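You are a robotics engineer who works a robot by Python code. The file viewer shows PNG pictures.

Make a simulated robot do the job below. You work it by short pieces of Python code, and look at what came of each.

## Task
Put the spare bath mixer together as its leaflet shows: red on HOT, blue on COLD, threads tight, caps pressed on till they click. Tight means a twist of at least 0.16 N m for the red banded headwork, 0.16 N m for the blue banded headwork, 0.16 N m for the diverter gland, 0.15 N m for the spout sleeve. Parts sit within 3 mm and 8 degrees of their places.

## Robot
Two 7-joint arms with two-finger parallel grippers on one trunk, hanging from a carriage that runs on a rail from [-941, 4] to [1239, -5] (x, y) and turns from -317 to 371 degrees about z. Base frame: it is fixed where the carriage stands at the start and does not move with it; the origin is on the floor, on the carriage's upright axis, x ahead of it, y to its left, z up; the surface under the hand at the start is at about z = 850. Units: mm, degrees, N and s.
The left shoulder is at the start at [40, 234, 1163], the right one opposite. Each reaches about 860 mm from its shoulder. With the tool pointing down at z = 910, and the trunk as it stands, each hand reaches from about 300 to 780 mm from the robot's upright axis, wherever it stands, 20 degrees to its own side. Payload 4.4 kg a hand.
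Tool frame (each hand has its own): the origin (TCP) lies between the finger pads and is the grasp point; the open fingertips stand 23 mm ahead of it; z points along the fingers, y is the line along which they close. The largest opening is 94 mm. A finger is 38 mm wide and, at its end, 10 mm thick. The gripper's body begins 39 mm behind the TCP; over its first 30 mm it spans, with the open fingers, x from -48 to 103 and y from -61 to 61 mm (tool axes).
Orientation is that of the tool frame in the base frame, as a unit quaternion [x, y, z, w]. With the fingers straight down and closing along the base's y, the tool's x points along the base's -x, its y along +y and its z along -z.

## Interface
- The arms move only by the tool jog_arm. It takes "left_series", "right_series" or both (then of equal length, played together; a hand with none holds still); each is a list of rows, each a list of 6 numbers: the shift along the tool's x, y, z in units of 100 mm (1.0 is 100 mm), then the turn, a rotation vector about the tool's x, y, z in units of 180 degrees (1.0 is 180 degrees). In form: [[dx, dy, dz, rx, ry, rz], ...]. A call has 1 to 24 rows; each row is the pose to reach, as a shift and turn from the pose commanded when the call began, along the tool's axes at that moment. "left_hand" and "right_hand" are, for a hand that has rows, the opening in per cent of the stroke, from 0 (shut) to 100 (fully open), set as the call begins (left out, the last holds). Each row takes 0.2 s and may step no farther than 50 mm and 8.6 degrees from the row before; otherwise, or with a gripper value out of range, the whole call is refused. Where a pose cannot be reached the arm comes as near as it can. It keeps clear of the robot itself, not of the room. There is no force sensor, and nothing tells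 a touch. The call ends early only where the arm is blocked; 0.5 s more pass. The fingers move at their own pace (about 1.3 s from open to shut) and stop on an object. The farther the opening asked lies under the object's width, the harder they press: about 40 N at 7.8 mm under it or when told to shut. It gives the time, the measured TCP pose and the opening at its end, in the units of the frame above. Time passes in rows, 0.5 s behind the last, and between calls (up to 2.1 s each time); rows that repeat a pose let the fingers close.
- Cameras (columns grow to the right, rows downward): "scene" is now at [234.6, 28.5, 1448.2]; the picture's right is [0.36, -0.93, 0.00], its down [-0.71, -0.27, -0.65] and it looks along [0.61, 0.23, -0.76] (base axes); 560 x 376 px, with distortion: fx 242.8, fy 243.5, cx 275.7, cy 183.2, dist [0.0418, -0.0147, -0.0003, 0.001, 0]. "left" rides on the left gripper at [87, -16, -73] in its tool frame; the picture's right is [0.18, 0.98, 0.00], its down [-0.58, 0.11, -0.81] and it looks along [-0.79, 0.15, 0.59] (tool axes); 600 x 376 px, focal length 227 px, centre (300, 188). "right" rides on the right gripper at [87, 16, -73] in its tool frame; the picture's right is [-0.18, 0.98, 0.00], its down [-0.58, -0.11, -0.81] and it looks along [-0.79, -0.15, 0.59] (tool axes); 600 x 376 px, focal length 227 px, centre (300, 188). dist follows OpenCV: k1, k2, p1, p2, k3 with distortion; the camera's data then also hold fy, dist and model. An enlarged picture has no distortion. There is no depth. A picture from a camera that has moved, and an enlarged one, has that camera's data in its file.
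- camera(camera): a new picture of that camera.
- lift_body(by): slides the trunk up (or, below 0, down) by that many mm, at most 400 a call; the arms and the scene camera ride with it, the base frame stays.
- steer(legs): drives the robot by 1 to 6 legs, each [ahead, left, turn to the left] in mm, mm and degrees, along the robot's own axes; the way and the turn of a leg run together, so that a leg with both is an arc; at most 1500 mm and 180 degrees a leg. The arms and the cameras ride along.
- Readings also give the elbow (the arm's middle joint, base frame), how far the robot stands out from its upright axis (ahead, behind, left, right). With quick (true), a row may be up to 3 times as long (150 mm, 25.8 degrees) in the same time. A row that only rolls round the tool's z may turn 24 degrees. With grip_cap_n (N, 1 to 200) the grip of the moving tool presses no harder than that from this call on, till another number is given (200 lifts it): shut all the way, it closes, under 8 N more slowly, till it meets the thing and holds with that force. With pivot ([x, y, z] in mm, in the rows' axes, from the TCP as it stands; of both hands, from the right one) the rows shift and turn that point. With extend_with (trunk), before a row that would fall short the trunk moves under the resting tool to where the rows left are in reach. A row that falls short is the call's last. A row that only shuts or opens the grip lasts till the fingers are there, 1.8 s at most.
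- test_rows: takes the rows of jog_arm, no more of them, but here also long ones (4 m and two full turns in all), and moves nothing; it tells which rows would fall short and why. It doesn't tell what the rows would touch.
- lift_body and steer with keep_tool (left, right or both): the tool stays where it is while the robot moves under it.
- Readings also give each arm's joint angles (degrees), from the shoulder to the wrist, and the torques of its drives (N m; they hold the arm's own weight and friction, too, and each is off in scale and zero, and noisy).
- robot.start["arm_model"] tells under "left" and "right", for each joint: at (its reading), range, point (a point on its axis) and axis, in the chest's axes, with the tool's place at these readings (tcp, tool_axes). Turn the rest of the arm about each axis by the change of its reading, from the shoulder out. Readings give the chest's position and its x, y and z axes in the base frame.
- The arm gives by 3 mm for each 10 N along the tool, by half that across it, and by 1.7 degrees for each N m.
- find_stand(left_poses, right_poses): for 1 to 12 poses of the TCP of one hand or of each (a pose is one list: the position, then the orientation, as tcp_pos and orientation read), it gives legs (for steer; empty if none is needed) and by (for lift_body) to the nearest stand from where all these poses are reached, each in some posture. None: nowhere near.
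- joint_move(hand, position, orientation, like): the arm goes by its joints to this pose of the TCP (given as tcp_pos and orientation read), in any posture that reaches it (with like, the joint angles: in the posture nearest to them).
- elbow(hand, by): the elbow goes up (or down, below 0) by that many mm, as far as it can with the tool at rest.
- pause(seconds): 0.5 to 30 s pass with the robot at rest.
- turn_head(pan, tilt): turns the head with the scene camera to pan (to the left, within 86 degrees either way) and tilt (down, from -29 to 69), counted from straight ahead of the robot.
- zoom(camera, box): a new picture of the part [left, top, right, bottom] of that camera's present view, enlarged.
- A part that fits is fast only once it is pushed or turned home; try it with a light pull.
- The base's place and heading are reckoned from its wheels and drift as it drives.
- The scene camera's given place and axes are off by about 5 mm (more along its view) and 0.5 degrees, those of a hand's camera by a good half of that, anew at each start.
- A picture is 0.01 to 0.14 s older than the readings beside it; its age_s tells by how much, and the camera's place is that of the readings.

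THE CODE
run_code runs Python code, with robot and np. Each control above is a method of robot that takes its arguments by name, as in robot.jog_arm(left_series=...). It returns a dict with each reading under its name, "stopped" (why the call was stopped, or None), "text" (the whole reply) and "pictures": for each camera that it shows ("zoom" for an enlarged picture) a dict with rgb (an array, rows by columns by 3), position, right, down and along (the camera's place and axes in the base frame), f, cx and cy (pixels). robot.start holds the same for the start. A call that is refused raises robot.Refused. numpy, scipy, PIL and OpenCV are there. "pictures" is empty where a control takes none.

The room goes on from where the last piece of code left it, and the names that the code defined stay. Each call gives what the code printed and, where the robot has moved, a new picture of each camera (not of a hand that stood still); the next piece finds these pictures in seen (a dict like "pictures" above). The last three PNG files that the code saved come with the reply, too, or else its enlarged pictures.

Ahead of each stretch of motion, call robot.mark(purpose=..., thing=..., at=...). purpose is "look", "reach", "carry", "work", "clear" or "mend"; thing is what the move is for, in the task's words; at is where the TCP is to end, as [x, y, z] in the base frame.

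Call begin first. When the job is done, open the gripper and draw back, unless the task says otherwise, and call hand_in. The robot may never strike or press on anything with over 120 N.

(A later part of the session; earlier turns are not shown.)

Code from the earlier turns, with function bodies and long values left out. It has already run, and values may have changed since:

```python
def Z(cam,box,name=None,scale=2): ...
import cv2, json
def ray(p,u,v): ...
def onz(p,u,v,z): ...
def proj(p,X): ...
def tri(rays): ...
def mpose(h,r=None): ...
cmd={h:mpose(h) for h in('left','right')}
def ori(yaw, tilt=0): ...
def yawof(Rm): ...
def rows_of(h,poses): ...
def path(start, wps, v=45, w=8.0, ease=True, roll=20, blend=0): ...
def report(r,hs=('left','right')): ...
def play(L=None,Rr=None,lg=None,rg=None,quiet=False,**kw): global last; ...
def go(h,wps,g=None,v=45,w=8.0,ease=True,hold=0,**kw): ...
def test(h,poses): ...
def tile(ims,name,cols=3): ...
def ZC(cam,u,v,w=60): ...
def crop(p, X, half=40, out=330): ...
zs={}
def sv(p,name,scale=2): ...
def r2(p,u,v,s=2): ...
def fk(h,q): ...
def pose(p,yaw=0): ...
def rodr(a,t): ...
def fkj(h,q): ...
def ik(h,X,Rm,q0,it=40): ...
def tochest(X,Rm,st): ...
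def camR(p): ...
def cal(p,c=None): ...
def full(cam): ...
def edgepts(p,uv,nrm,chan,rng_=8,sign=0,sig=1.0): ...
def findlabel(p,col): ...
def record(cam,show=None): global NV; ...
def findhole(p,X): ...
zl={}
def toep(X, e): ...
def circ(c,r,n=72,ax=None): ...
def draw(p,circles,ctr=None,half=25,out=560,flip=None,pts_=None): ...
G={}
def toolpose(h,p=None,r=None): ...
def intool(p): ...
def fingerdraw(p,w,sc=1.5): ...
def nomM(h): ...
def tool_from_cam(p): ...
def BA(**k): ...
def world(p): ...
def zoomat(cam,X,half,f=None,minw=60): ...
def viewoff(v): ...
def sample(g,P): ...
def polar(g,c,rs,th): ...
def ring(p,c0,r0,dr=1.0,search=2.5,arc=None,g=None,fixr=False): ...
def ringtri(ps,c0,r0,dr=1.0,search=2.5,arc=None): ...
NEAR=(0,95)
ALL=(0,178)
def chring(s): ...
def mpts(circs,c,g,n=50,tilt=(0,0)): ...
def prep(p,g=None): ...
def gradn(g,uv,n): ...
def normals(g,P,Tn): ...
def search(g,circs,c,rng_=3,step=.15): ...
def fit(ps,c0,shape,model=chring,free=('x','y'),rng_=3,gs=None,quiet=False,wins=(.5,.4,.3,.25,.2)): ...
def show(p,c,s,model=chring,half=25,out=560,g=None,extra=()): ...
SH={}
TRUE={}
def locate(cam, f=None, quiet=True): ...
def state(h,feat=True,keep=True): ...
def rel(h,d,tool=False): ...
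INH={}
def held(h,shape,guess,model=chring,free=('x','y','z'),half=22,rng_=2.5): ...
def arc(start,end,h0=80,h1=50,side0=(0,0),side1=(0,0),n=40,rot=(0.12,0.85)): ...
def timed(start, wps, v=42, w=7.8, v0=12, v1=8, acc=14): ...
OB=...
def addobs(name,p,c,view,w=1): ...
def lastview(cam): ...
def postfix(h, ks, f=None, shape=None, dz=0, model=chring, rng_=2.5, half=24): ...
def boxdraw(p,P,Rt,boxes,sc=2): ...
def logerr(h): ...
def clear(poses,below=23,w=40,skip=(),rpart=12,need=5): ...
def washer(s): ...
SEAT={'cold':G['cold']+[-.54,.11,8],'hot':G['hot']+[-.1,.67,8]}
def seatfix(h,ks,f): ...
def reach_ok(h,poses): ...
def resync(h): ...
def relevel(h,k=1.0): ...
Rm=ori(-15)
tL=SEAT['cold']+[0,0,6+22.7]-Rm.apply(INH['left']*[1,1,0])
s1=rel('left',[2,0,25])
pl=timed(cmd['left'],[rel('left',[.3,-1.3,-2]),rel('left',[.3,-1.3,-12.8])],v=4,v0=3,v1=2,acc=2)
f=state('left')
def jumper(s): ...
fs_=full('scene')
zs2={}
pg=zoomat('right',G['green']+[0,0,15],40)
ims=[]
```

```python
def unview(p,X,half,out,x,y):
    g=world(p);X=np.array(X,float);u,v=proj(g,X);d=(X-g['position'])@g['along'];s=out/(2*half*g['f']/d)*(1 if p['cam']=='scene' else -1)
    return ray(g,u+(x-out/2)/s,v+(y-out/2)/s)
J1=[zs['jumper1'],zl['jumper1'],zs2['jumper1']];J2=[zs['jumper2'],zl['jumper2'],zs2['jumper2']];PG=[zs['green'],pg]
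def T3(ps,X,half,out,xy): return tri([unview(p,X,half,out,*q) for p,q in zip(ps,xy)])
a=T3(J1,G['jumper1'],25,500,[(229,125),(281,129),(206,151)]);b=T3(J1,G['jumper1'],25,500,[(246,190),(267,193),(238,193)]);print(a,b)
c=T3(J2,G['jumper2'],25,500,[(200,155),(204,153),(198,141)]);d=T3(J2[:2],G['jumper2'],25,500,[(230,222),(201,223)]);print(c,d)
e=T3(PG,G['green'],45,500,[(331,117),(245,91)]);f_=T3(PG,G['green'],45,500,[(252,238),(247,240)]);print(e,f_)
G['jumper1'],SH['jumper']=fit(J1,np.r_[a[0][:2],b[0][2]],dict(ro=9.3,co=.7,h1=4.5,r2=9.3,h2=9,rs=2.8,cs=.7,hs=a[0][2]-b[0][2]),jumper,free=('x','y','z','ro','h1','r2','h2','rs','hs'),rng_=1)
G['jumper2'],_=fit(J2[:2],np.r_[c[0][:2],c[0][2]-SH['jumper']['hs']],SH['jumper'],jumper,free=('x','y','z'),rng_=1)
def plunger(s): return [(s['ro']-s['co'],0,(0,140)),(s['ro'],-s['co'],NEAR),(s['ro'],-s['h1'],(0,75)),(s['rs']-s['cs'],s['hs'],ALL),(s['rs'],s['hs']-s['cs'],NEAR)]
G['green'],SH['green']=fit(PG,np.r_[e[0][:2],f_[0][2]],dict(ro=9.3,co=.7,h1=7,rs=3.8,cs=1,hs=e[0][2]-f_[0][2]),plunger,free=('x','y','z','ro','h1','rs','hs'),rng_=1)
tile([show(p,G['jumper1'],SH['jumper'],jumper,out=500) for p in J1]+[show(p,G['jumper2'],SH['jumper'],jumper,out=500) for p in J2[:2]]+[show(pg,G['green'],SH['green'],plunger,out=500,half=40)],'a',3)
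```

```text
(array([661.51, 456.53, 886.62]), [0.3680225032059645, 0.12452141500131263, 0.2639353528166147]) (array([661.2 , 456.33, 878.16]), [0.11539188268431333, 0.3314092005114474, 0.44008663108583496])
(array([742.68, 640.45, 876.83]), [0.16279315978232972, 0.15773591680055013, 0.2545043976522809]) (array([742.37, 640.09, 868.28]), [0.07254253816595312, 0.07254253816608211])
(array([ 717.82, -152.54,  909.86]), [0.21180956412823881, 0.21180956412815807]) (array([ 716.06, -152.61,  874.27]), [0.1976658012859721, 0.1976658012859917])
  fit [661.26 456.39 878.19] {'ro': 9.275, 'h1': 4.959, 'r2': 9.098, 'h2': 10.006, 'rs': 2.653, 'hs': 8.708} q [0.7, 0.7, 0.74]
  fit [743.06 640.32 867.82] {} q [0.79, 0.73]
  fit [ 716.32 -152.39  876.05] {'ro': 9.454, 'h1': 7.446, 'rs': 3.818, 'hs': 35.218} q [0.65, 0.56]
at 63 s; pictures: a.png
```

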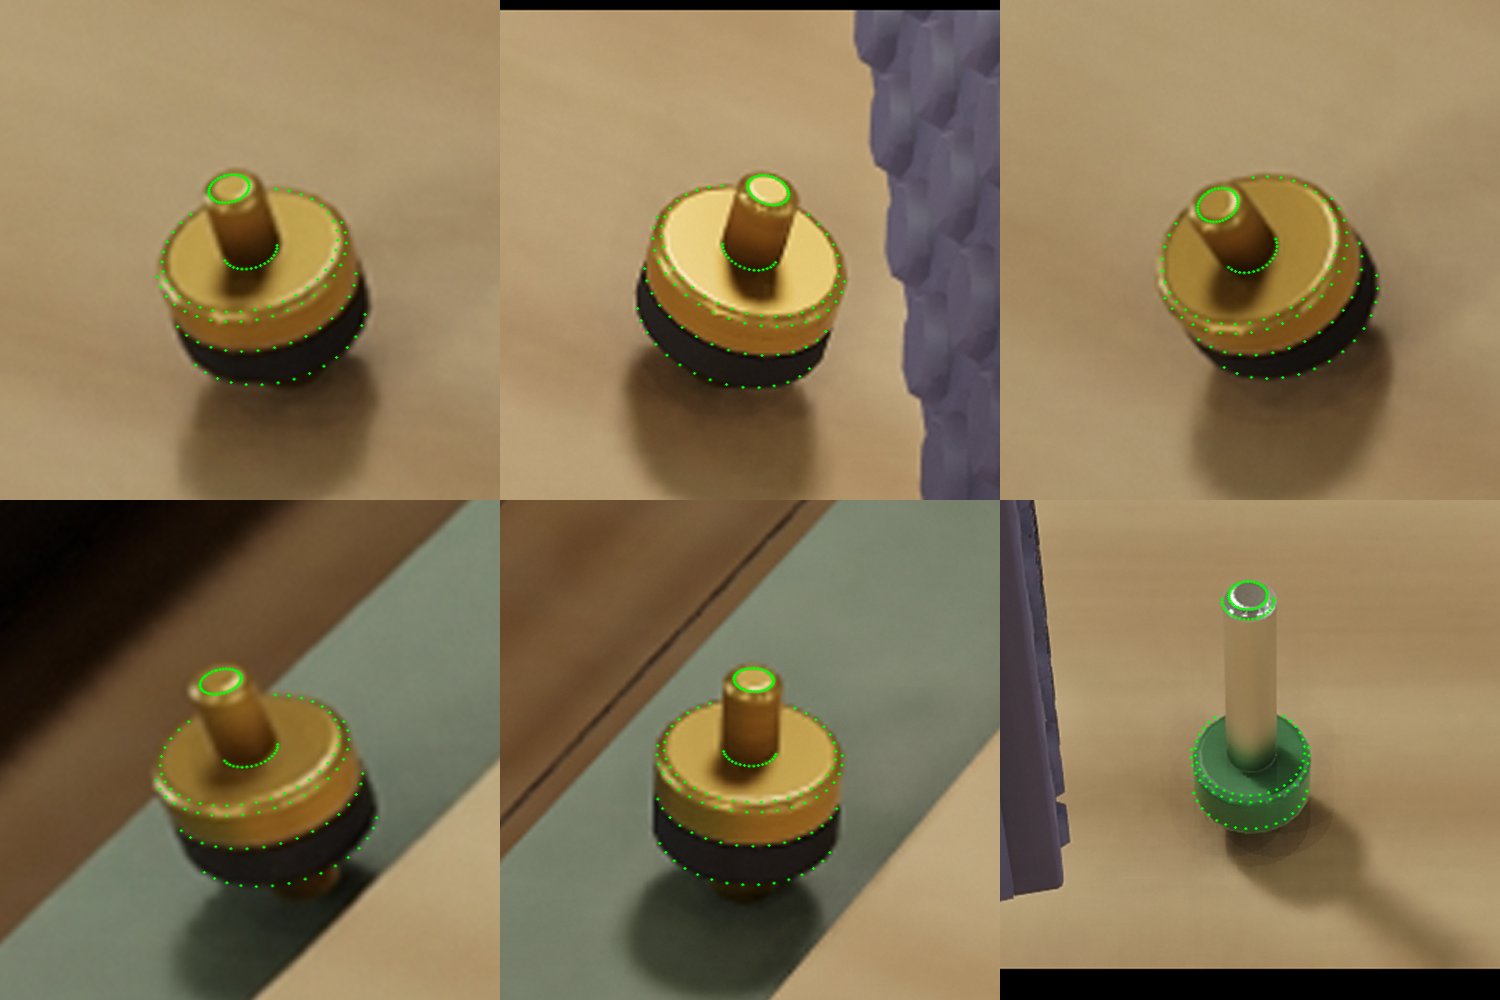

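```python
OB['jumper1']=[*G['jumper1'][:2],10,887];OB['jumper2']=[*G['jumper2'][:2],10,877];OB['green']=[*G['green'][:2],10,911]
tL=G['jumper1']+[0,0,23-9+14];s1=rel('left',[0,0,18])
pl=[cmd['left']]*3+timed(cmd['left'],[s1]+arc(s1,(tL-[.3,1.8,1],ori(-15)),90,190),v=42,v0=8,acc=12,v1=7)
tR=G['green']+[0,0,23-7+14]
pr=[cmd['right']]*6+timed(cmd['right'],arc(cmd['right'],(tR,ori(10)),-10,80,side0=(40,0)),v=26,v0=8,acc=8,v1=6)
clear(pl[5:],23,46,['jumper1'],0,need=8);clear(pr,23,40,['green'],0);assert reach_ok('left',pl) and reach_ok('right',pr)
robot.mark(purpose='reach',thing='jumper (left) and diverter plunger (right)',at=list(map(float,tL)))
r=play(L=pl,Rr=pr,lg=44,rg=40)
def look(h,k,shape,model=chring,half=25,free=('x','y','z'),feat=True,rng_=2.5,out=560):
    f=state(h,feat);p=zoomat(h,G[k],half,f);c,s=fit([p],G[k],shape,model,free=free,rng_=rng_)
    t=TRUE[h][1].inv().apply(c-TRUE[h][0]);print(k,'in tool',t);return t,show(p,c,s,model,half=half+5,out=out),p
tl,i1,_=look('left','jumper1',SH['jumper'],jumper,free=('x','y'));tr,i2,pg2=look('right','green',SH['green'],plunger,40,free=('x','y'))
G['green'],SH['green']=fit([pg2,zs['green']],G['green'],SH['green'],plunger,free=('x','y','z','ro','h1','rs','hs','cs','co'),rng_=1.5)
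tr=TRUE['right'][1].inv().apply(G['green']-TRUE['right'][0]);print(tr)
record('scene');p=zoomat('scene',SEAT['cold'],25,None,45);c3,s=fit([p],SEAT['cold'],SH['seat'],rng_=1.5);print(c3-G['cold'])
tile([i1,show(pg2,G['green'],SH['green'],plunger,half=45),show(p,c3,s,extra=[(G['cold']+[0,0,3.7],17)])],'a',3)
```

```text
clearance (8.3, 'shr1', 'fing', 10.5) of 13
clearance (90.0, 'gland', 'rail', 11.0) of 15
left t 67.6 pos [660.  458.1 906.6] yaw -14.9 dev [-0.96  3.51  1.41] [0.01 0.11 0.07] grip 43.6 q [85.5, 73.8, -113.2, 104.3, 81.3, -63.9, 17.4] tq [11.31, 0.98, 8.31, 1.4, -0.09, -0.07, 0.06]
right t 67.6 pos [ 717.8 -154.2  907.8] yaw 9.6 dev [ 1.48 -1.81  1.75] [ 0.24 -0.09 -0.36] grip 40.5 q [80.6, 36.9, -105.8, 104.3, -103.2, 71.1, -118.6] tq [20.77, 0.78, 7.88, 0.65, 0.03, -0.03, 0.13]
left true [660.17 457.61 906.68] true-cmd [-0.78  3.02  1.49] rot [-0.05  0.03  0.03] | cam [-0.61  2.52  1.57] tcp [-0.96  3.51  1.41] feat 0
  fit [660.49 457.31 878.19] {} q [0.6]
jumper1 in tool [-0.4  -0.18 28.49]
right true [ 717.13 -154.27  907.47] true-cmd [ 0.81 -1.88  1.42] rot [ 0.32 -0.09 -0.25] | cam [ 0.15 -1.95  1.09] tcp [ 1.48 -1.81  1.75] feat 0
  fit [ 716.21 -153.15  876.05] {} q [0.59]
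green in tool [ 0.8   1.1  31.42]
  fit [ 718.72 -153.37  873.3 ] {'ro': 9.366, 'h1': 7.782, 'rs': 4.075, 'hs': 35.731, 'cs': 0.779, 'co': 0.559} q [0.54, 0.8]
[-1.63  0.44 34.17]
scene 42 [('cold', array([-0. ,  0.1, -0. ])), ('hot', array([-0., -0.,  0.])), ('h0', array([-0. ,  0.2,  0. ])), ('h1', array([0.1, 0.2, 0. ])), ('h2', array([0.1, 0.1, 0. ]))]
  fit [688.7   92.27 950.09] {} q [0.93]
[-0.12  0.22  8.  ]
at 68 s; pictures: scene, right, left, a.png
```

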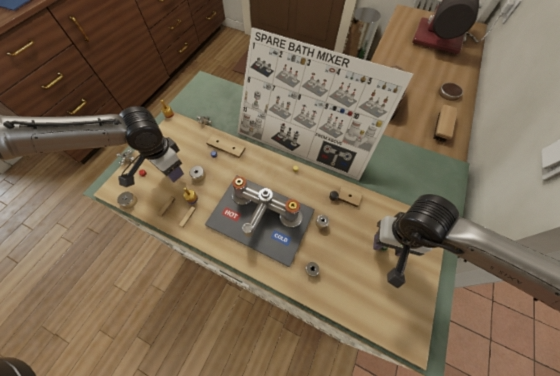

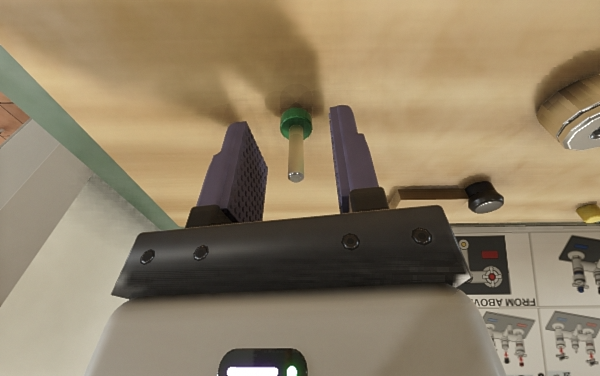

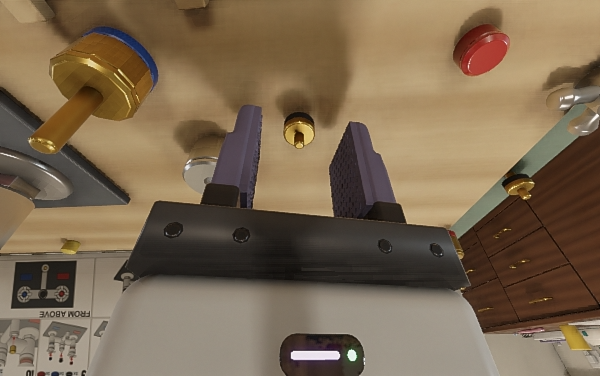

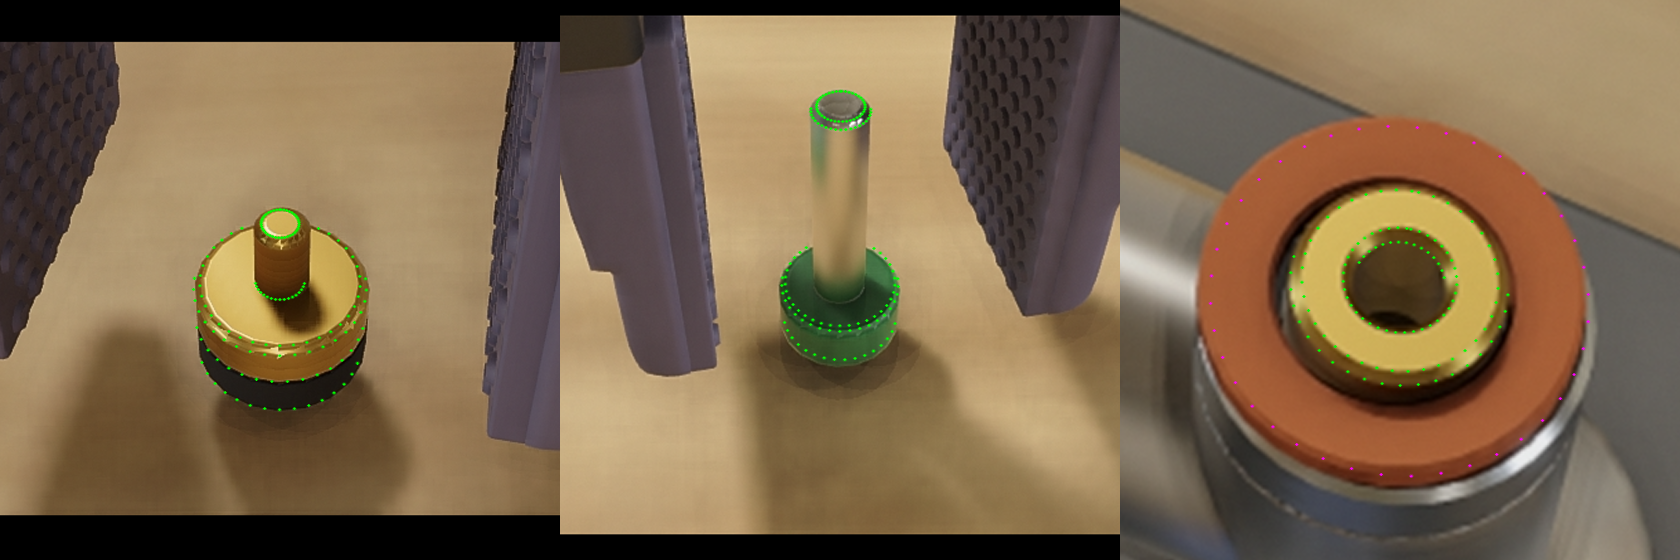

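```python
SEAT['cold']=c3.copy()
def plunger(s): return [(s['ro']-s['co'],0,(0,140)),(s['ro'],-s['co'],NEAR),(s['ro'],-s['h1'],(0,75)),(s['rs']-s['cs'],s['hs'],ALL),(s['rs'],s['hs']-s['cs'],NEAR),(s['rs'],0,(0,80))]
S4=[pg2,pg,zs['green'],zs2['green']]
for p in S4[1:]: print(p.get('off'))
a=tri([unview(pg2,G['green'],45,560,279,105),unview(pg,[715.38,-153.16,872],45,500,245,91),unview(zs['green'],[715.38,-153.16,872],45,500,331,117)]);print(a)
b=tri([unview(pg2,G['green'],45,560,279,285),unview(pg,[715.38,-153.16,872],45,500,247,238),unview(zs['green'],[715.38,-153.16,872],45,500,252,238),unview(zs2['green'],[715.38,-153.16,872],45,500,255,243)]);print(b)
c,s=fit([pg2],[717.3,-153,874.7],dict(ro=9.3,co=.7,h1=8,rs=3.9,cs=.9,hs=35),plunger,free=('x','y','ro','h1','rs','hs','co','cs'),rng_=1.5,wins=(.8,.6,.4,.3,.2,.2))
ims=[show(pg2,c,s,plunger,half=35,out=700)]
for p in S4[1:]:
    c2,_=fit([p],c,s,plunger,rng_=1.5);ims.append(show(p,c2,s,plunger,half=40,out=700))
tile(ims,'a',2)
```

```text
[ 0.14 -1.11  0.41]
None
[0. 0. 0.]
(array([ 718.22, -152.78,  909.5 ]), [0.34147792771506275, 0.27711819076313743, 0.2884191770175757])
(array([ 716.02, -152.78,  874.77]), [0.5123520267327547, 0.1959825542987731, 0.30786441709030227, 0.16464784724458412])
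  fit [ 716.84 -153.19  874.7 ] {'ro': 9.384, 'h1': 8.376, 'rs': 4.011, 'hs': 35.177, 'co': 0.561, 'cs': 0.01} q [0.85]
  fit [ 716.89 -152.75  874.7 ] {} q [0.71]
  fit [ 717.31 -152.67  874.7 ] {} q [0.59]
  fit [ 716.44 -152.63  874.7 ] {} q [0.47]
at 68 s; pictures: a.png
```

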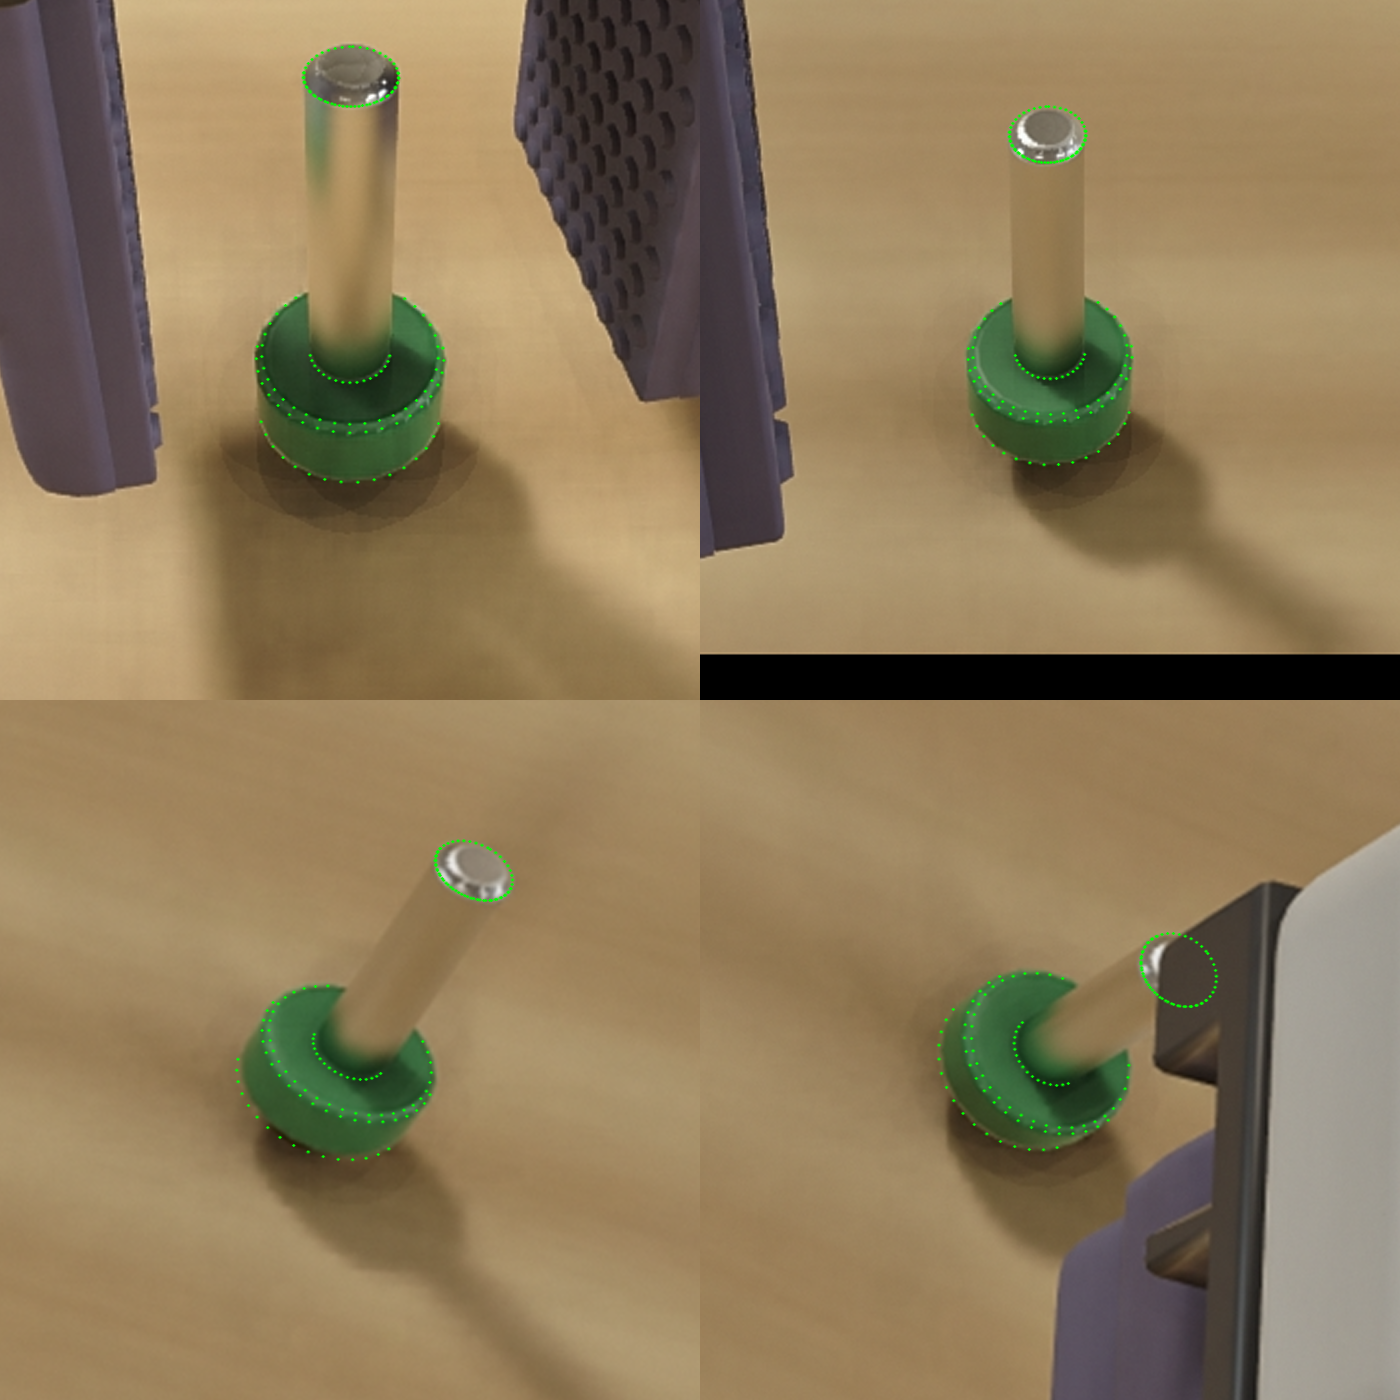

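```python
s.update(cs=1.0,hs=36.1);SH['green']=s;G['green']=c.copy()
tr=TRUE['right'][1].inv().apply(c-TRUE['right'][0]);print(tr)
relevel('right');
eR=(rel('right',[tr[0],tr[1]*.7,tr[2]-15.3],True)[0],ori(10));eL=rel('left',[tl[0]*.5,tl[1]*.5,tl[2]-13.8],True)
robot.mark(purpose='reach',thing='jumper (left) and diverter plunger (right)',at=list(map(float,eL[0])))
r=play(L=timed(cmd['left'],[eL],v=8,v0=6,v1=2,acc=3),Rr=timed(cmd['right'],[eR],v=8,v0=6,v1=2,acc=3),lg=30,rg=30)
tl,i1,_=look('left','jumper1',SH['jumper'],jumper,free=('x','y','z'));tr,i2,pg2=look('right','green',SH['green'],plunger,40,free=('x','y','z'))
tile([i1,i2],'a',2)
```

```text
[ 0.19  0.94 32.77]
left t 68.8 pos [660.2 456.8 891.3] yaw -14.9 dev [-0.92  2.34  0.8 ] [0.03 0.23 0.07] grip 29.7 q [83.6, 72.7, -113.6, 103.2, 80.5, -61.8, 17.9] tq [11.23, 2.04, 7.8, 1.04, -0.09, -0.05, -0.06]
right t 68.8 pos [ 715.9 -151.5  888.3] yaw 10.1 dev [-0.15  0.17 -0.28] [-0.32 -0.26  0.1 ] grip 30.6 q [79.0, 36.0, -106.6, 102.8, -104.9, 70.0, -118.8] tq [20.25, 0.23, 7.71, 0.68, -0.03, -0.04, 0.17]
left true [659.84 456.19 891.23] true-cmd [-1.28  1.74  0.73] rot [0.11 0.15 0.  ] | cam [-1.64  1.13  0.65] tcp [-0.92  2.34  0.8 ] feat 0
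  fit [659.77 457.38 879.55] {} q [0.64]
jumper1 in tool [ 0.34  1.12 11.68]
right true [ 715.9  -152.03  889.42] true-cmd [-0.14 -0.36  0.85] rot [-0.12 -0.35  0.15] | cam [-0.14 -0.89  1.97] tcp [-0.15  0.17 -0.28] feat 0
  fit [ 715.7  -152.05  875.26] {} q [0.78]
green in tool [ 0.29  0.06 14.16]
at 69 s; pictures: scene, right, left, a.png
```

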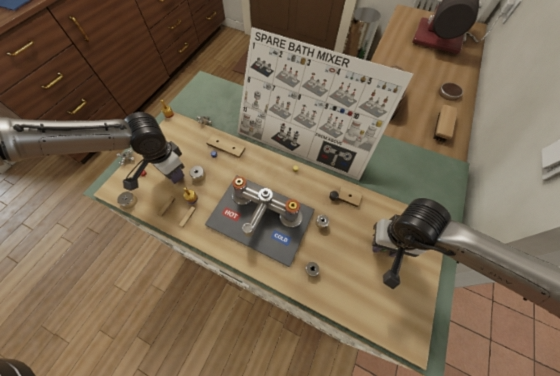

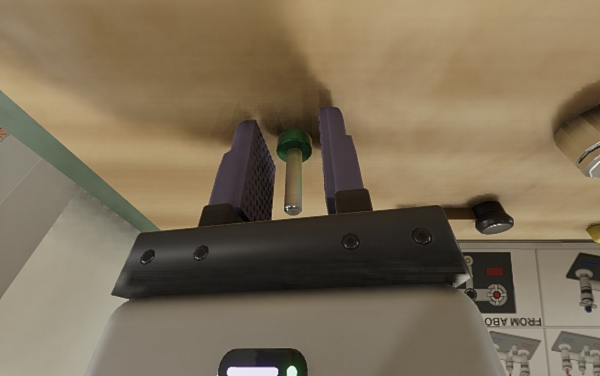

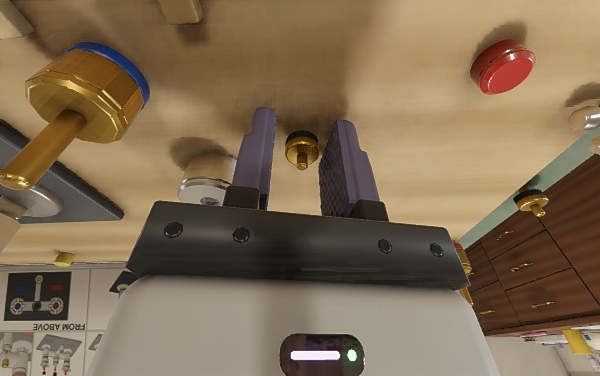

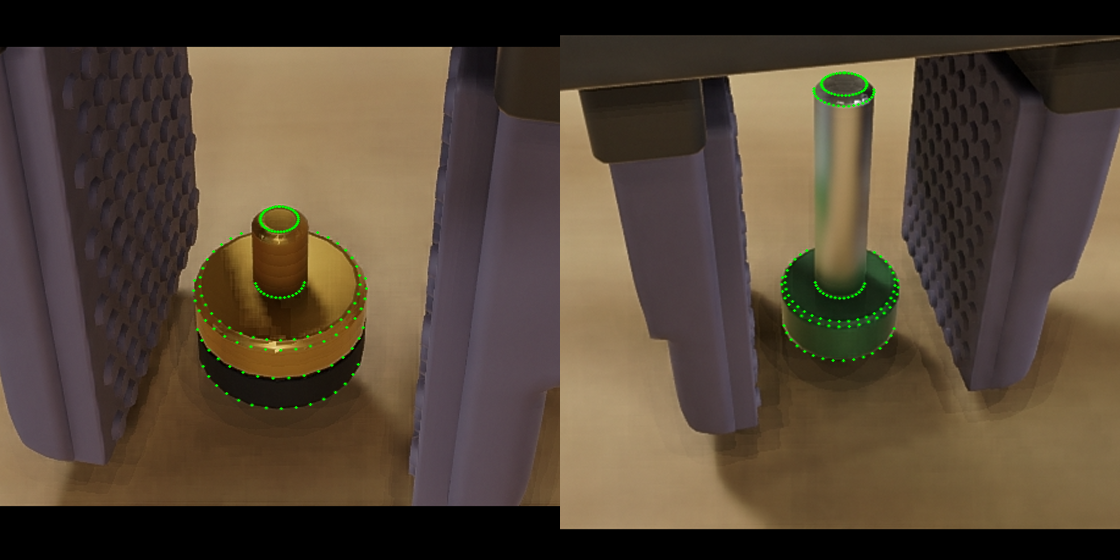

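```python
eL=rel('left',[0,.7,-.3],True)
robot.mark(purpose='reach',thing='jumper (left) and diverter plunger (right)',at=list(map(float,eL[0])))
r=play(L=[eL]*4,Rr=[cmd['right']]*4,lg=0,rg=0,grip_cap_n=7)
r=play(L=[eL],Rr=[cmd['right']],grip_cap_n=20)
SH['jumper'].update(ro=9.38,r2=9.2)
tile([held('left',SH['jumper'],[-1,0,13.2],jumper,rng_=2),held('right',SH['green'],[0,0,14.5],plunger,half=40,rng_=1.5)],'a',2)
```

```text
left t 71.0 pos [660.4 457.3 891.3] yaw -14.9 dev [-0.9   2.17  0.5 ] [0.01 0.11 0.07] grip 18.4 q [83.5, 72.7, -113.5, 103.1, 80.6, -61.8, 17.7] tq [11.82, 0.61, 7.87, 1.46, 0.03, -0.02, -0.1]
right t 71.0 pos [ 716.3 -151.3  888.2] yaw 10.2 dev [ 0.25  0.37 -0.38] [-0.47  0.07  0.21] grip 18.1 q [79.0, 35.8, -106.5, 102.5, -104.6, 70.3, -119.1] tq [20.9, 0.36, 7.76, 0.72, 0.03, 0.0, 0.13]
left t 71.7 pos [660.5 457.3 891.3] yaw -14.9 dev [-0.8   2.17  0.5 ] [0.01 0.11 0.07] grip 17.9 q [83.5, 72.7, -113.5, 103.1, 80.6, -61.8, 17.7] tq [11.22, 1.36, 8.19, 1.26, -0.04, 0.03, -0.03]
right t 71.7 pos [ 716.3 -151.3  888.2] yaw 10.2 dev [ 0.25  0.37 -0.38] [-0.47  0.07  0.21] grip 17.7 q [79.0, 35.8, -106.5, 102.5, -104.6, 70.2, -119.1] tq [20.6, 0.61, 7.84, 0.49, 0.02, -0.01, 0.13]
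  fit [661.69 455.67 878.92] {} q [0.48]
left held at [-0.51 -0.1  12.53]
  fit [ 715.98 -153.14  875.4 ] {} q [0.61]
right held at [ 0.31 -0.15 14.1 ]
at 72 s; pictures: scene, right, left, a.png
```

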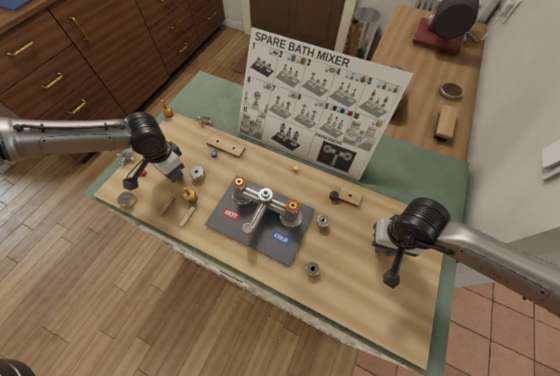

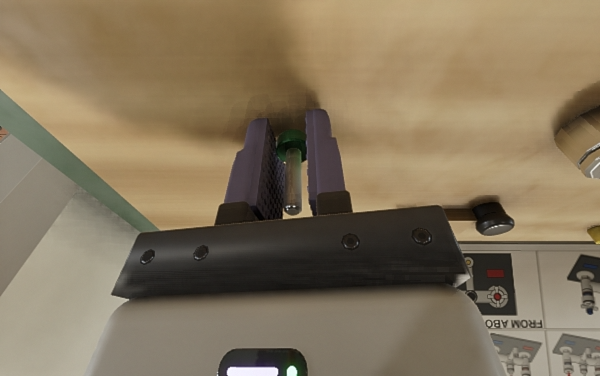

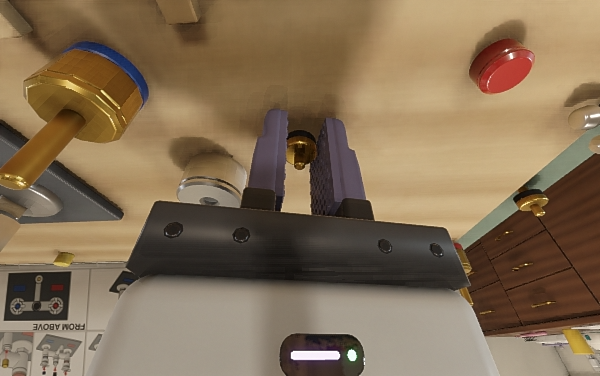

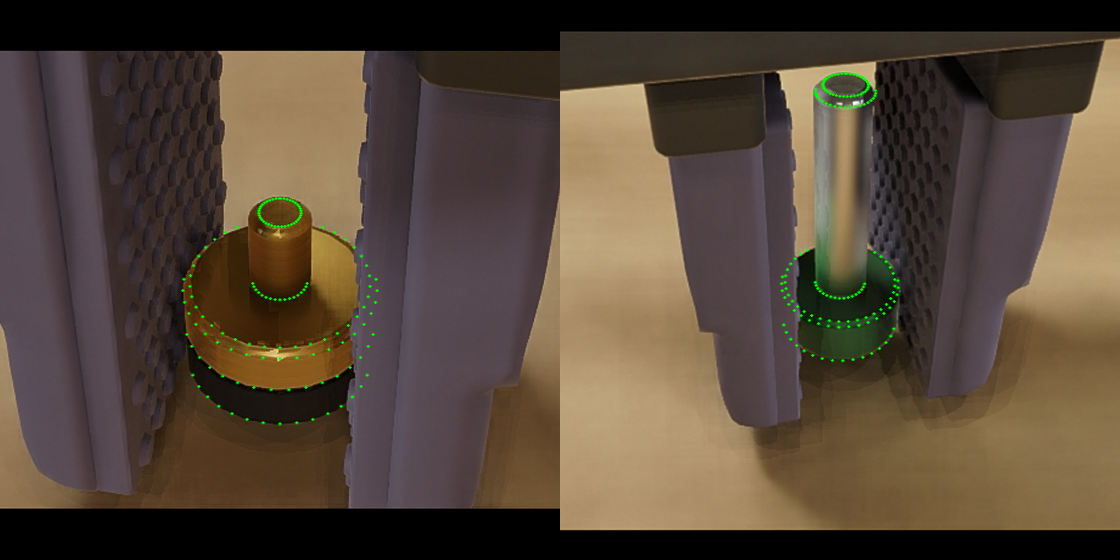

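```python
OB.pop('jumper1');OB.pop('green')
INH['left']=np.array([-.9,-.05,13.0])
Rm=ori(-15);tL=SEAT['cold']+[0,0,5+30.5]-Rm.apply(INH['left']*[1,1,0])
s1=rel('left',[0,0,25])
pl=timed(cmd['left'],[s1]+arc(s1,(tL-[.3,1.6,.7],Rm),150,70),v=32,v0=5,acc=8,v1=6)
s2=rel('right',[0,0,25]);pr=timed(cmd['right'],[s2]+arc(s2,([700,-100,1005],ori(22)),50,-10),v=18,v0=5,acc=5,v1=6)
clear(pl[1:-1],30.5,20,need=8);clear(pr,29,20);assert reach_ok('left',pl)
robot.mark(purpose='carry',thing='jumper (COLD)',at=list(map(float,tL)))
r=play(L=pl,Rr=pr)
f=state('left');ims=seatfix('left',['cold','mid','hot'],f);logerr('left');ims.append(cv2.resize(held('left',SH['jumper'],INH['left'],jumper,rng_=1.5,free=('x','y')),(450,450)))
print('part top - seat',TRUE['left'][0]+TRUE['left'][1].apply(INH['left'])-SEAT['cold'])
ims.append(cv2.resize(held('right',SH['green'],INH['right'],plunger,half=40,rng_=1.5),(450,450)))
tile(ims,'a',3)
```

```text
clearance (10.0, 'cold', 'part', 16.0) of 17
clearance (76.8, 'gland', 'fing', 7.0) of 10
left t 75.8 pos [689.   92.7 984.5] yaw -15.1 dev [ 1.45  1.74 -0.39] [ 0.01  0.11 -0.06] grip 17.9 q [90.5, 30.0, -106.2, 111.0, 84.7, -75.0, 66.2] tq [17.53, -1.82, 9.12, 0.23, -0.06, 0.09, 0.0]
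right t 75.8 pos [ 701.   -99.1 1005.2] yaw 22.0 dev [1.  0.9 0.2] [-0.29 -0.29  0.01] grip 17.7 q [89.2, 32.3, -101.2, 110.5, -95.0, 79.6, -122.7] tq [20.85, 0.13, 8.43, -0.37, 0.0, -0.02, 0.14]
left true [687.96  93.25 985.13] true-cmd [0.42 2.29 0.24] rot [ 0.1   0.15 -0.16] | cam [-0.68  3.17  0.07] tcp [ 1.45  1.74 -0.39] feat 3
  fit [688.5   92.82 950.09] {} q [0.5]
  fit [689.31 167.4  951.89] {} q [0.9]
  fit [690.13 243.23 949.86] {} q [0.91]
left by seats [687.74  92.77 985.05] true-cmd [0.2  1.81 0.17]
  fit [687.63  93.86 971.96] {} q [0.59]
left held at [-0.85 -0.07 13.  ]
part top - seat [-0.2   0.22 21.96]
  fit [701.   -99.71 990.96] {} q [0.63]
right held at [ 0.03 -0.28 14.33]
at 76 s; pictures: scene, right, left, a.png
```

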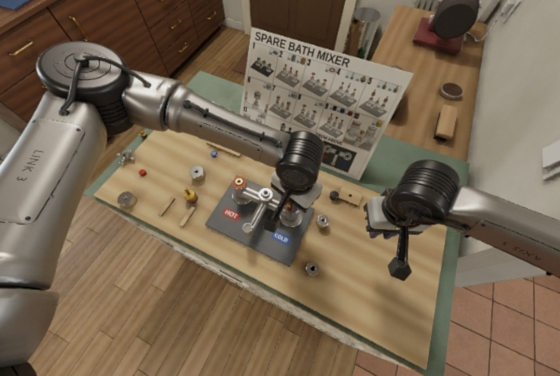

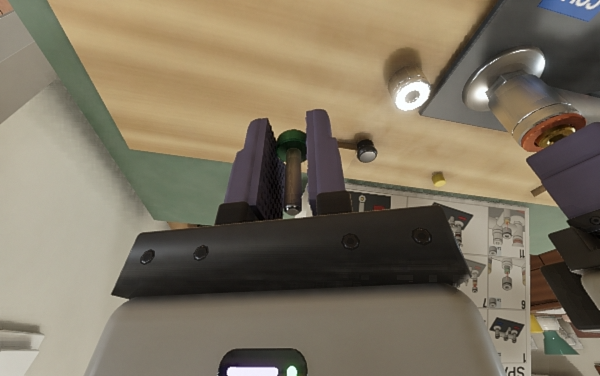

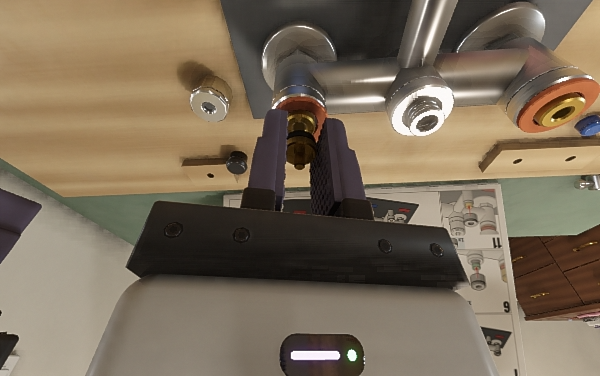

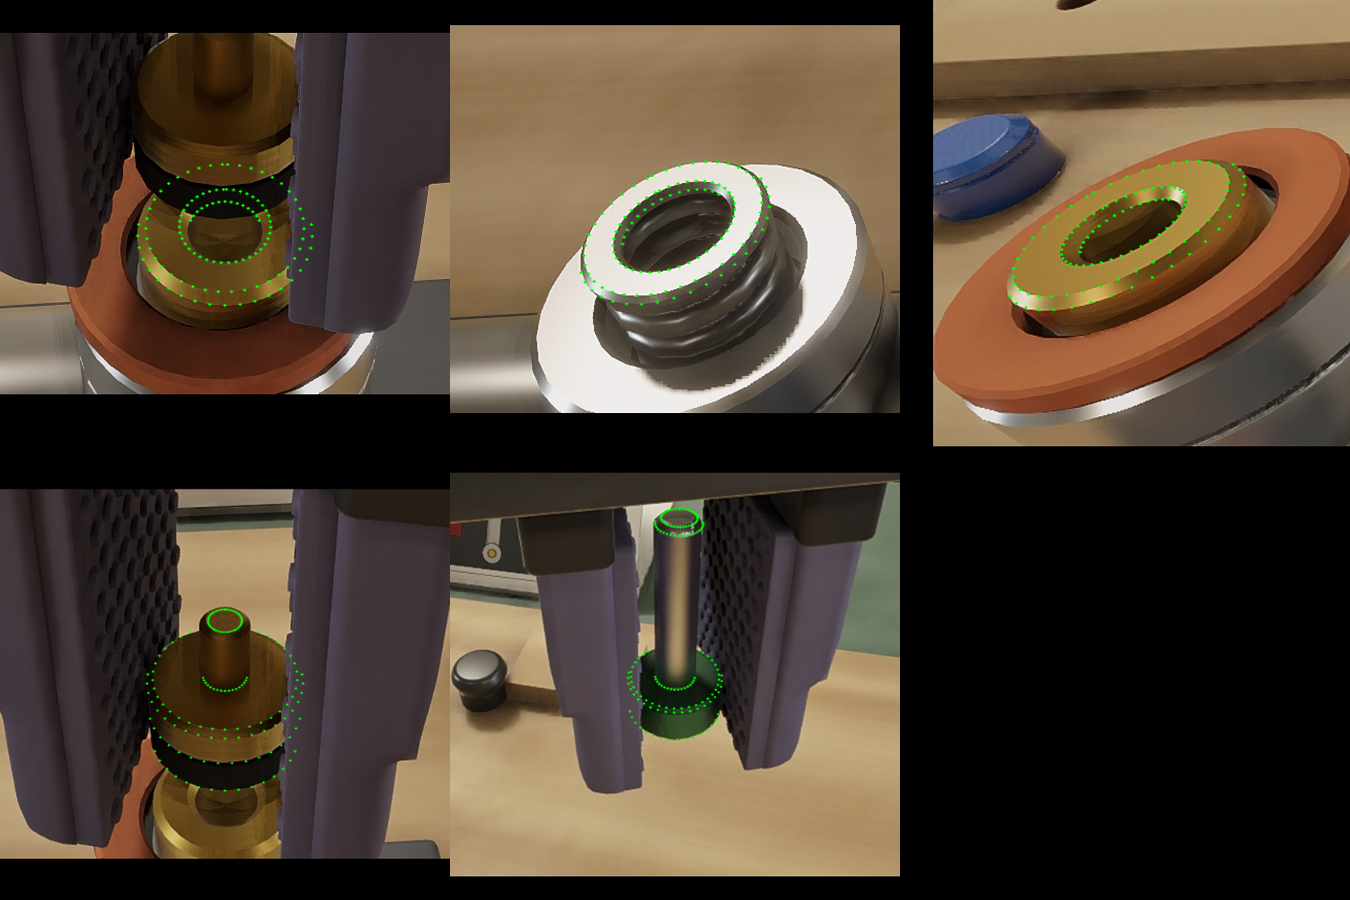

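```python
e=rel('left',[0,0,-11.9]);robot.mark(purpose='carry',thing='jumper (COLD)',at=list(map(float,e[0])))
r=play(L=timed(cmd['left'],[e],v=4,v0=3,v1=2,acc=2))
f=state('left');ims=seatfix('left',['mid','hot'],f);logerr('left');ims=[held('left',SH['jumper'],INH['left'],jumper,rng_=1.5,free=('x','y'))]
print('part top - seat',TRUE['left'][0]+TRUE['left'][1].apply(INH['left'])-SEAT['cold'])
state('right');p=zoomat('right',SEAT['cold'],25);ims.append(draw(p,[(SEAT['cold'],9.7)]))
tile(ims,'a',2)
```

```text
left t 77.0 pos [689.   93.7 973. ] yaw -14.9 dev [1.45 2.74 0.01] [0.01 0.11 0.07] grip 17.9 q [89.4, 29.9, -106.8, 110.5, 83.4, -74.3, 66.2] tq [16.24, -1.45, 8.38, 0.39, -0.12, 0.11, -0.04]
left true [688.11  93.21 973.44] true-cmd [0.57 2.26 0.45] rot [0.03 0.15 0.04] | cam [0.15 1.98 0.58] tcp [1.45 2.74 0.01] feat 3
  fit [689.61 166.98 951.89] {} q [0.92]
  fit [690.09 242.74 949.86] {} q [0.86]
left by seats [687.67  93.18 973.25] true-cmd [0.12 2.22 0.26]
  fit [688.47  92.67 960.57] {} q [0.61]
left held at [-0.85 -0.05 13.  ]
part top - seat [-0.26  0.64 10.16]
right true [ 701.04  -99.35 1005.24] true-cmd [1.04 0.65 0.24] rot [-0.27 -0.17 -0.02] | cam [0.98 0.49 0.28] tcp [1.1 0.8 0.2] feat 0
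at 77 s; pictures: scene, left, a.png
```

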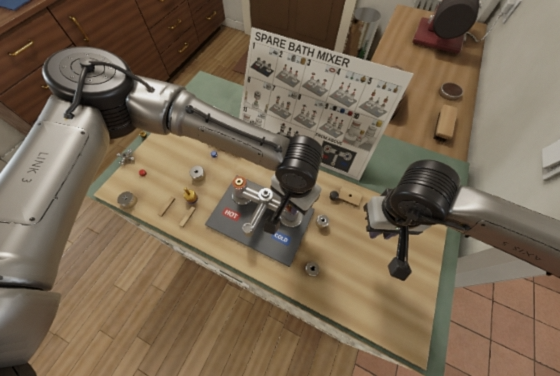

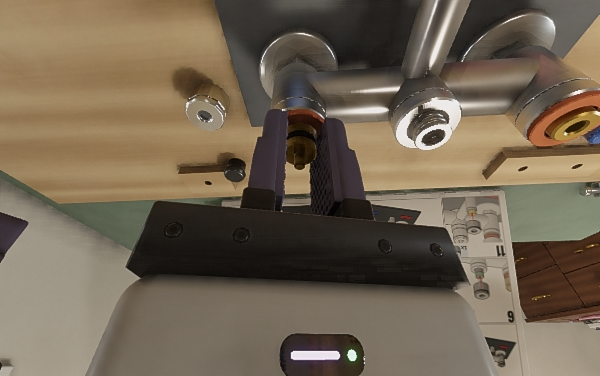

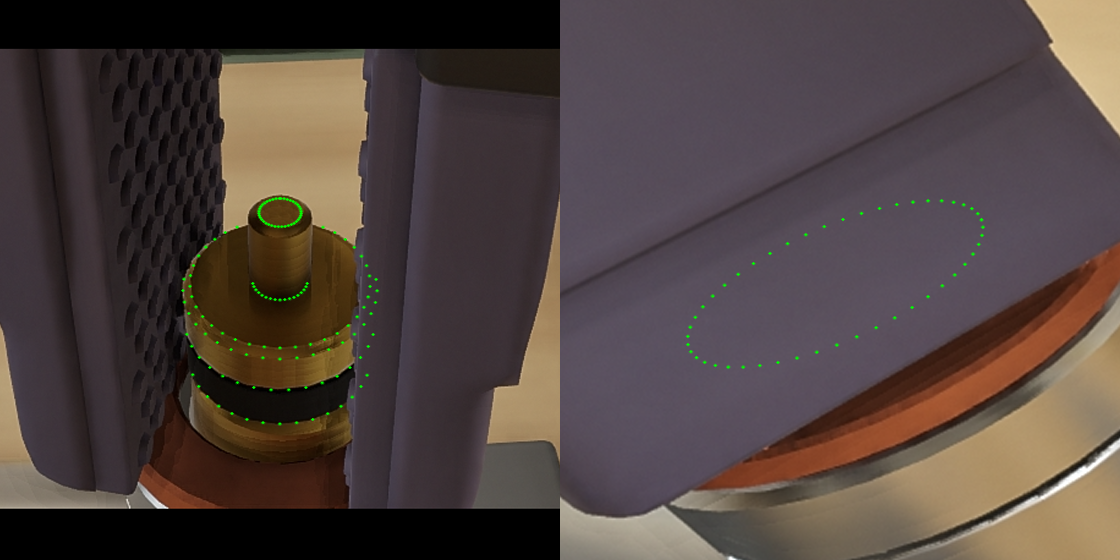

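```python
for p,L in((zl['jumper2'],[(200,492),(497,142)]),(zs['jumper2'],[(210,495),(497,218)])):
    for q in L:
        o,d=unview(p,[736.33,631.61,872],25,500,*q);print(o+d*(860.7-o[2])/d[2])
```

```text
[712.49 624.31 860.7 ]
[780.02 624.02 860.7 ]
[713.74 623.79 860.7 ]
[759.5  623.29 860.7 ]
at 77 s; pictures: none, as the robot has not moved
```

```python
OB['cold'][3]=969
Rj=ori(90);tL=G['jumper2']+[0,5.5,23-9+14];s1=rel('left',[0,0,28])
pl=[cmd['left']]*3+timed(cmd['left'],[s1]+arc(s1,(tL-[-.5,2.3,1],Rj),60,190),v=44,v0=8,acc=12,v1=7)
relevel('right');INH['right']=np.array([0.1,-.1,14.3]);Rm=ori(22);tR=SEAT['mid']+[0,0,5+14.3+14.2]-Rm.apply(INH['right']*[1,1,0])
pr=[cmd['right']]*8+timed(cmd['right'],arc(cmd['right'],(tR-[1,.7,.5],Rm),25,60),v=30,v0=8,acc=8,v1=6)
clear(pl[5:],23,40,['jumper2'],0,need=8);clear(pr[:-1],28.5,20,need=8);assert reach_ok('left',pl) and reach_ok('right',pr)
print(min(np.linalg.norm((a[0]-b[0])[:2]) for a,b in zip(pl,pr)),len(pl),len(pr))
robot.mark(purpose='carry',thing='diverter plunger; left hand reaches for the other jumper',at=list(map(float,tR)))
r=play(L=pl,Rr=pr,lg=40)
tl,i1,_=look('left','jumper2',SH['jumper'],jumper,free=('x','y'))
f=state('right');ims=seatfix('right',['hot'],f)+postfix('right',['mid'],f);logerr('right');ims.append(cv2.resize(held('right',SH['green'],INH['right'],plunger,half=40,rng_=1.5),(450,450)))
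print('part top - spring',TRUE['right'][0]+TRUE['right'][1].apply(INH['right'])-SEAT['mid'])
p=zoomat('right',SEAT['cold']+[0,0,10],28,f);JUM={};JUM['cold'],s=fit([p],SEAT['cold']+[0,0,10],SH['jumper'],jumper,rng_=1.5);print(JUM['cold']-G['cold'])
tile([cv2.resize(i1,(450,450))]+ims+[show(p,JUM['cold'],s,jumper,out=450,half=30)],'a',3)
```

```text
clearance (28.0, 'cold', 'fing', 0.0) of 20
clearance (10.0, 'mid', 'part', 19.0) of 20
right hand would fall short: row 14, 15, 16, 17, 18, 19, 20, 21 (row 14: the arm would meet the other arm; short by 29.0 mm and 0.0 degrees; the last pose is in reach with the trunk moved by -250.0 mm; with extend_with the robot looks for a place from which the rows are in reach)
Traceback (most recent call last):
  File "code63", line 7, in <module>
    clear(pl[5:],23,40,['jumper2'],0,need=8);clear(pr[:-1],28.5,20,need=8);assert reach_ok('left',pl) and reach_ok('right',pr)
                                                                                  ^^^^^^^^^^^^^^^^^^^^^^^^^^^^^^^^^^^^^^^^^^^^
AssertionError
at 77 s; pictures: scene
```

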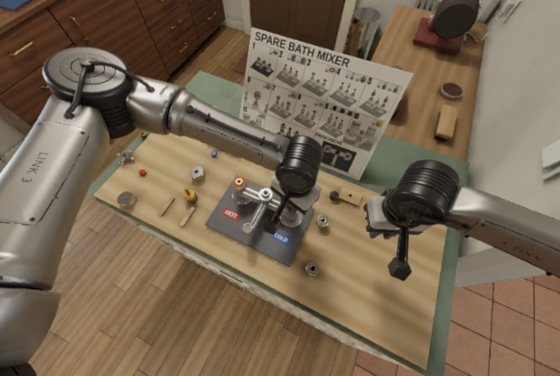

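```python
def both_ok(pl,pr):
    n=max(len(pl),len(pr));a=pl+[pl[-1]]*(n-len(pl));b=pr+[pr[-1]]*(n-len(pr))
    ix=np.unique(np.linspace(0,n-1,min(n,24)).round().astype(int))
    r=robot.test_rows(left_series=rows_of('left',[a[i] for i in ix]),right_series=rows_of('right',[b[i] for i in ix]))
    print(r['text'],'| least gap',round(min(np.linalg.norm((x[0]-y[0])[:2]) for x,y in zip(a,b))),len(pl),len(pr));return 'fall short' not in r['text']
assert both_ok(pl,pr)
robot.mark(purpose='carry',thing='diverter plunger; left hand reaches for the other jumper',at=list(map(float,tR)))
r=play(L=pl,Rr=pr,lg=40)
tl,i1,_=look('left','jumper2',SH['jumper'],jumper,free=('x','y'))
f=state('right');ims=seatfix('right',['hot'],f)+postfix('right',['mid'],f);logerr('right');ims.append(cv2.resize(held('right',SH['green'],INH['right'],plunger,half=40,rng_=1.5),(450,450)))
print('part top - spring',TRUE['right'][0]+TRUE['right'][1].apply(INH['right'])-SEAT['mid'])
p=zoomat('right',SEAT['cold']+[0,0,10],28,f);JUM={};JUM['cold'],s=fit([p],SEAT['cold']+[0,0,10],SH['jumper'],jumper,rng_=1.5);print(JUM['cold']-G['cold'])
tile([cv2.resize(i1,(450,450))]+ims+[show(p,JUM['cold'],s,jumper,out=450,half=30)],'a',3)
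```

```text
every row is in reach | least gap 191 25 21
left t 83.5 pos [742.5 644.9 893.4] yaw 90.2 dev [-1.06  1.38 -1.42] [0.16 0.32 0.16] grip 39.9 q [78.8, 63.2, -108.2, 54.5, 102.7, -64.6, 78.9] tq [15.43, 3.55, 6.51, -1.72, -0.04, 0.01, 0.02]
right t 83.5 pos [690.8 167.4 984.3] yaw 21.8 dev [ 2.76  1.24 -0.59] [ 0.11  0.02 -0.21] grip 17.7 q [85.4, -7.6, -99.7, 78.1, -92.6, 80.2, -115.2] tq [21.78, -1.03, 8.19, -0.6, 0.03, -0.03, 0.11]
left true [742.71 644.54 892.94] true-cmd [-0.85  1.02 -1.88] rot [ 0.13  0.3  -0.  ] | cam [-0.64  0.65 -2.33] tcp [-1.06  1.38 -1.42] feat 0
  fit [743.58 641.21 867.82] {} q [0.65]
jumper2 in tool [ 3.39 -1.   25.11]
right true [689.26 165.86 984.63] true-cmd [ 1.22 -0.3  -0.26] rot [0.08 0.01 0.02] | cam [-0.7  -0.76  0.23] tcp [ 2.76  1.24 -0.59] feat 3
  fit [689.37 241.91 949.86] {} q [0.94]
right by seats [689.12 166.19 984.8 ] true-cmd [ 1.07  0.03 -0.09]
  fit [689.1  166.79 941.95] {} q [0.51]
right by posts [689.13 166.33 984.83] true-cmd [ 1.09  0.17 -0.06]
  fit [686.64 165.14 971.46] {} q [0.65]
right held at [ 0.75  0.01 13.66]
part top - spring [-0.56 -0.65 19.28]
  fit [688.62  92.26 960.09] {} q [0.62]
[-0.2   0.21 18.  ]
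at 83 s; pictures: scene, right, left, a.png
```

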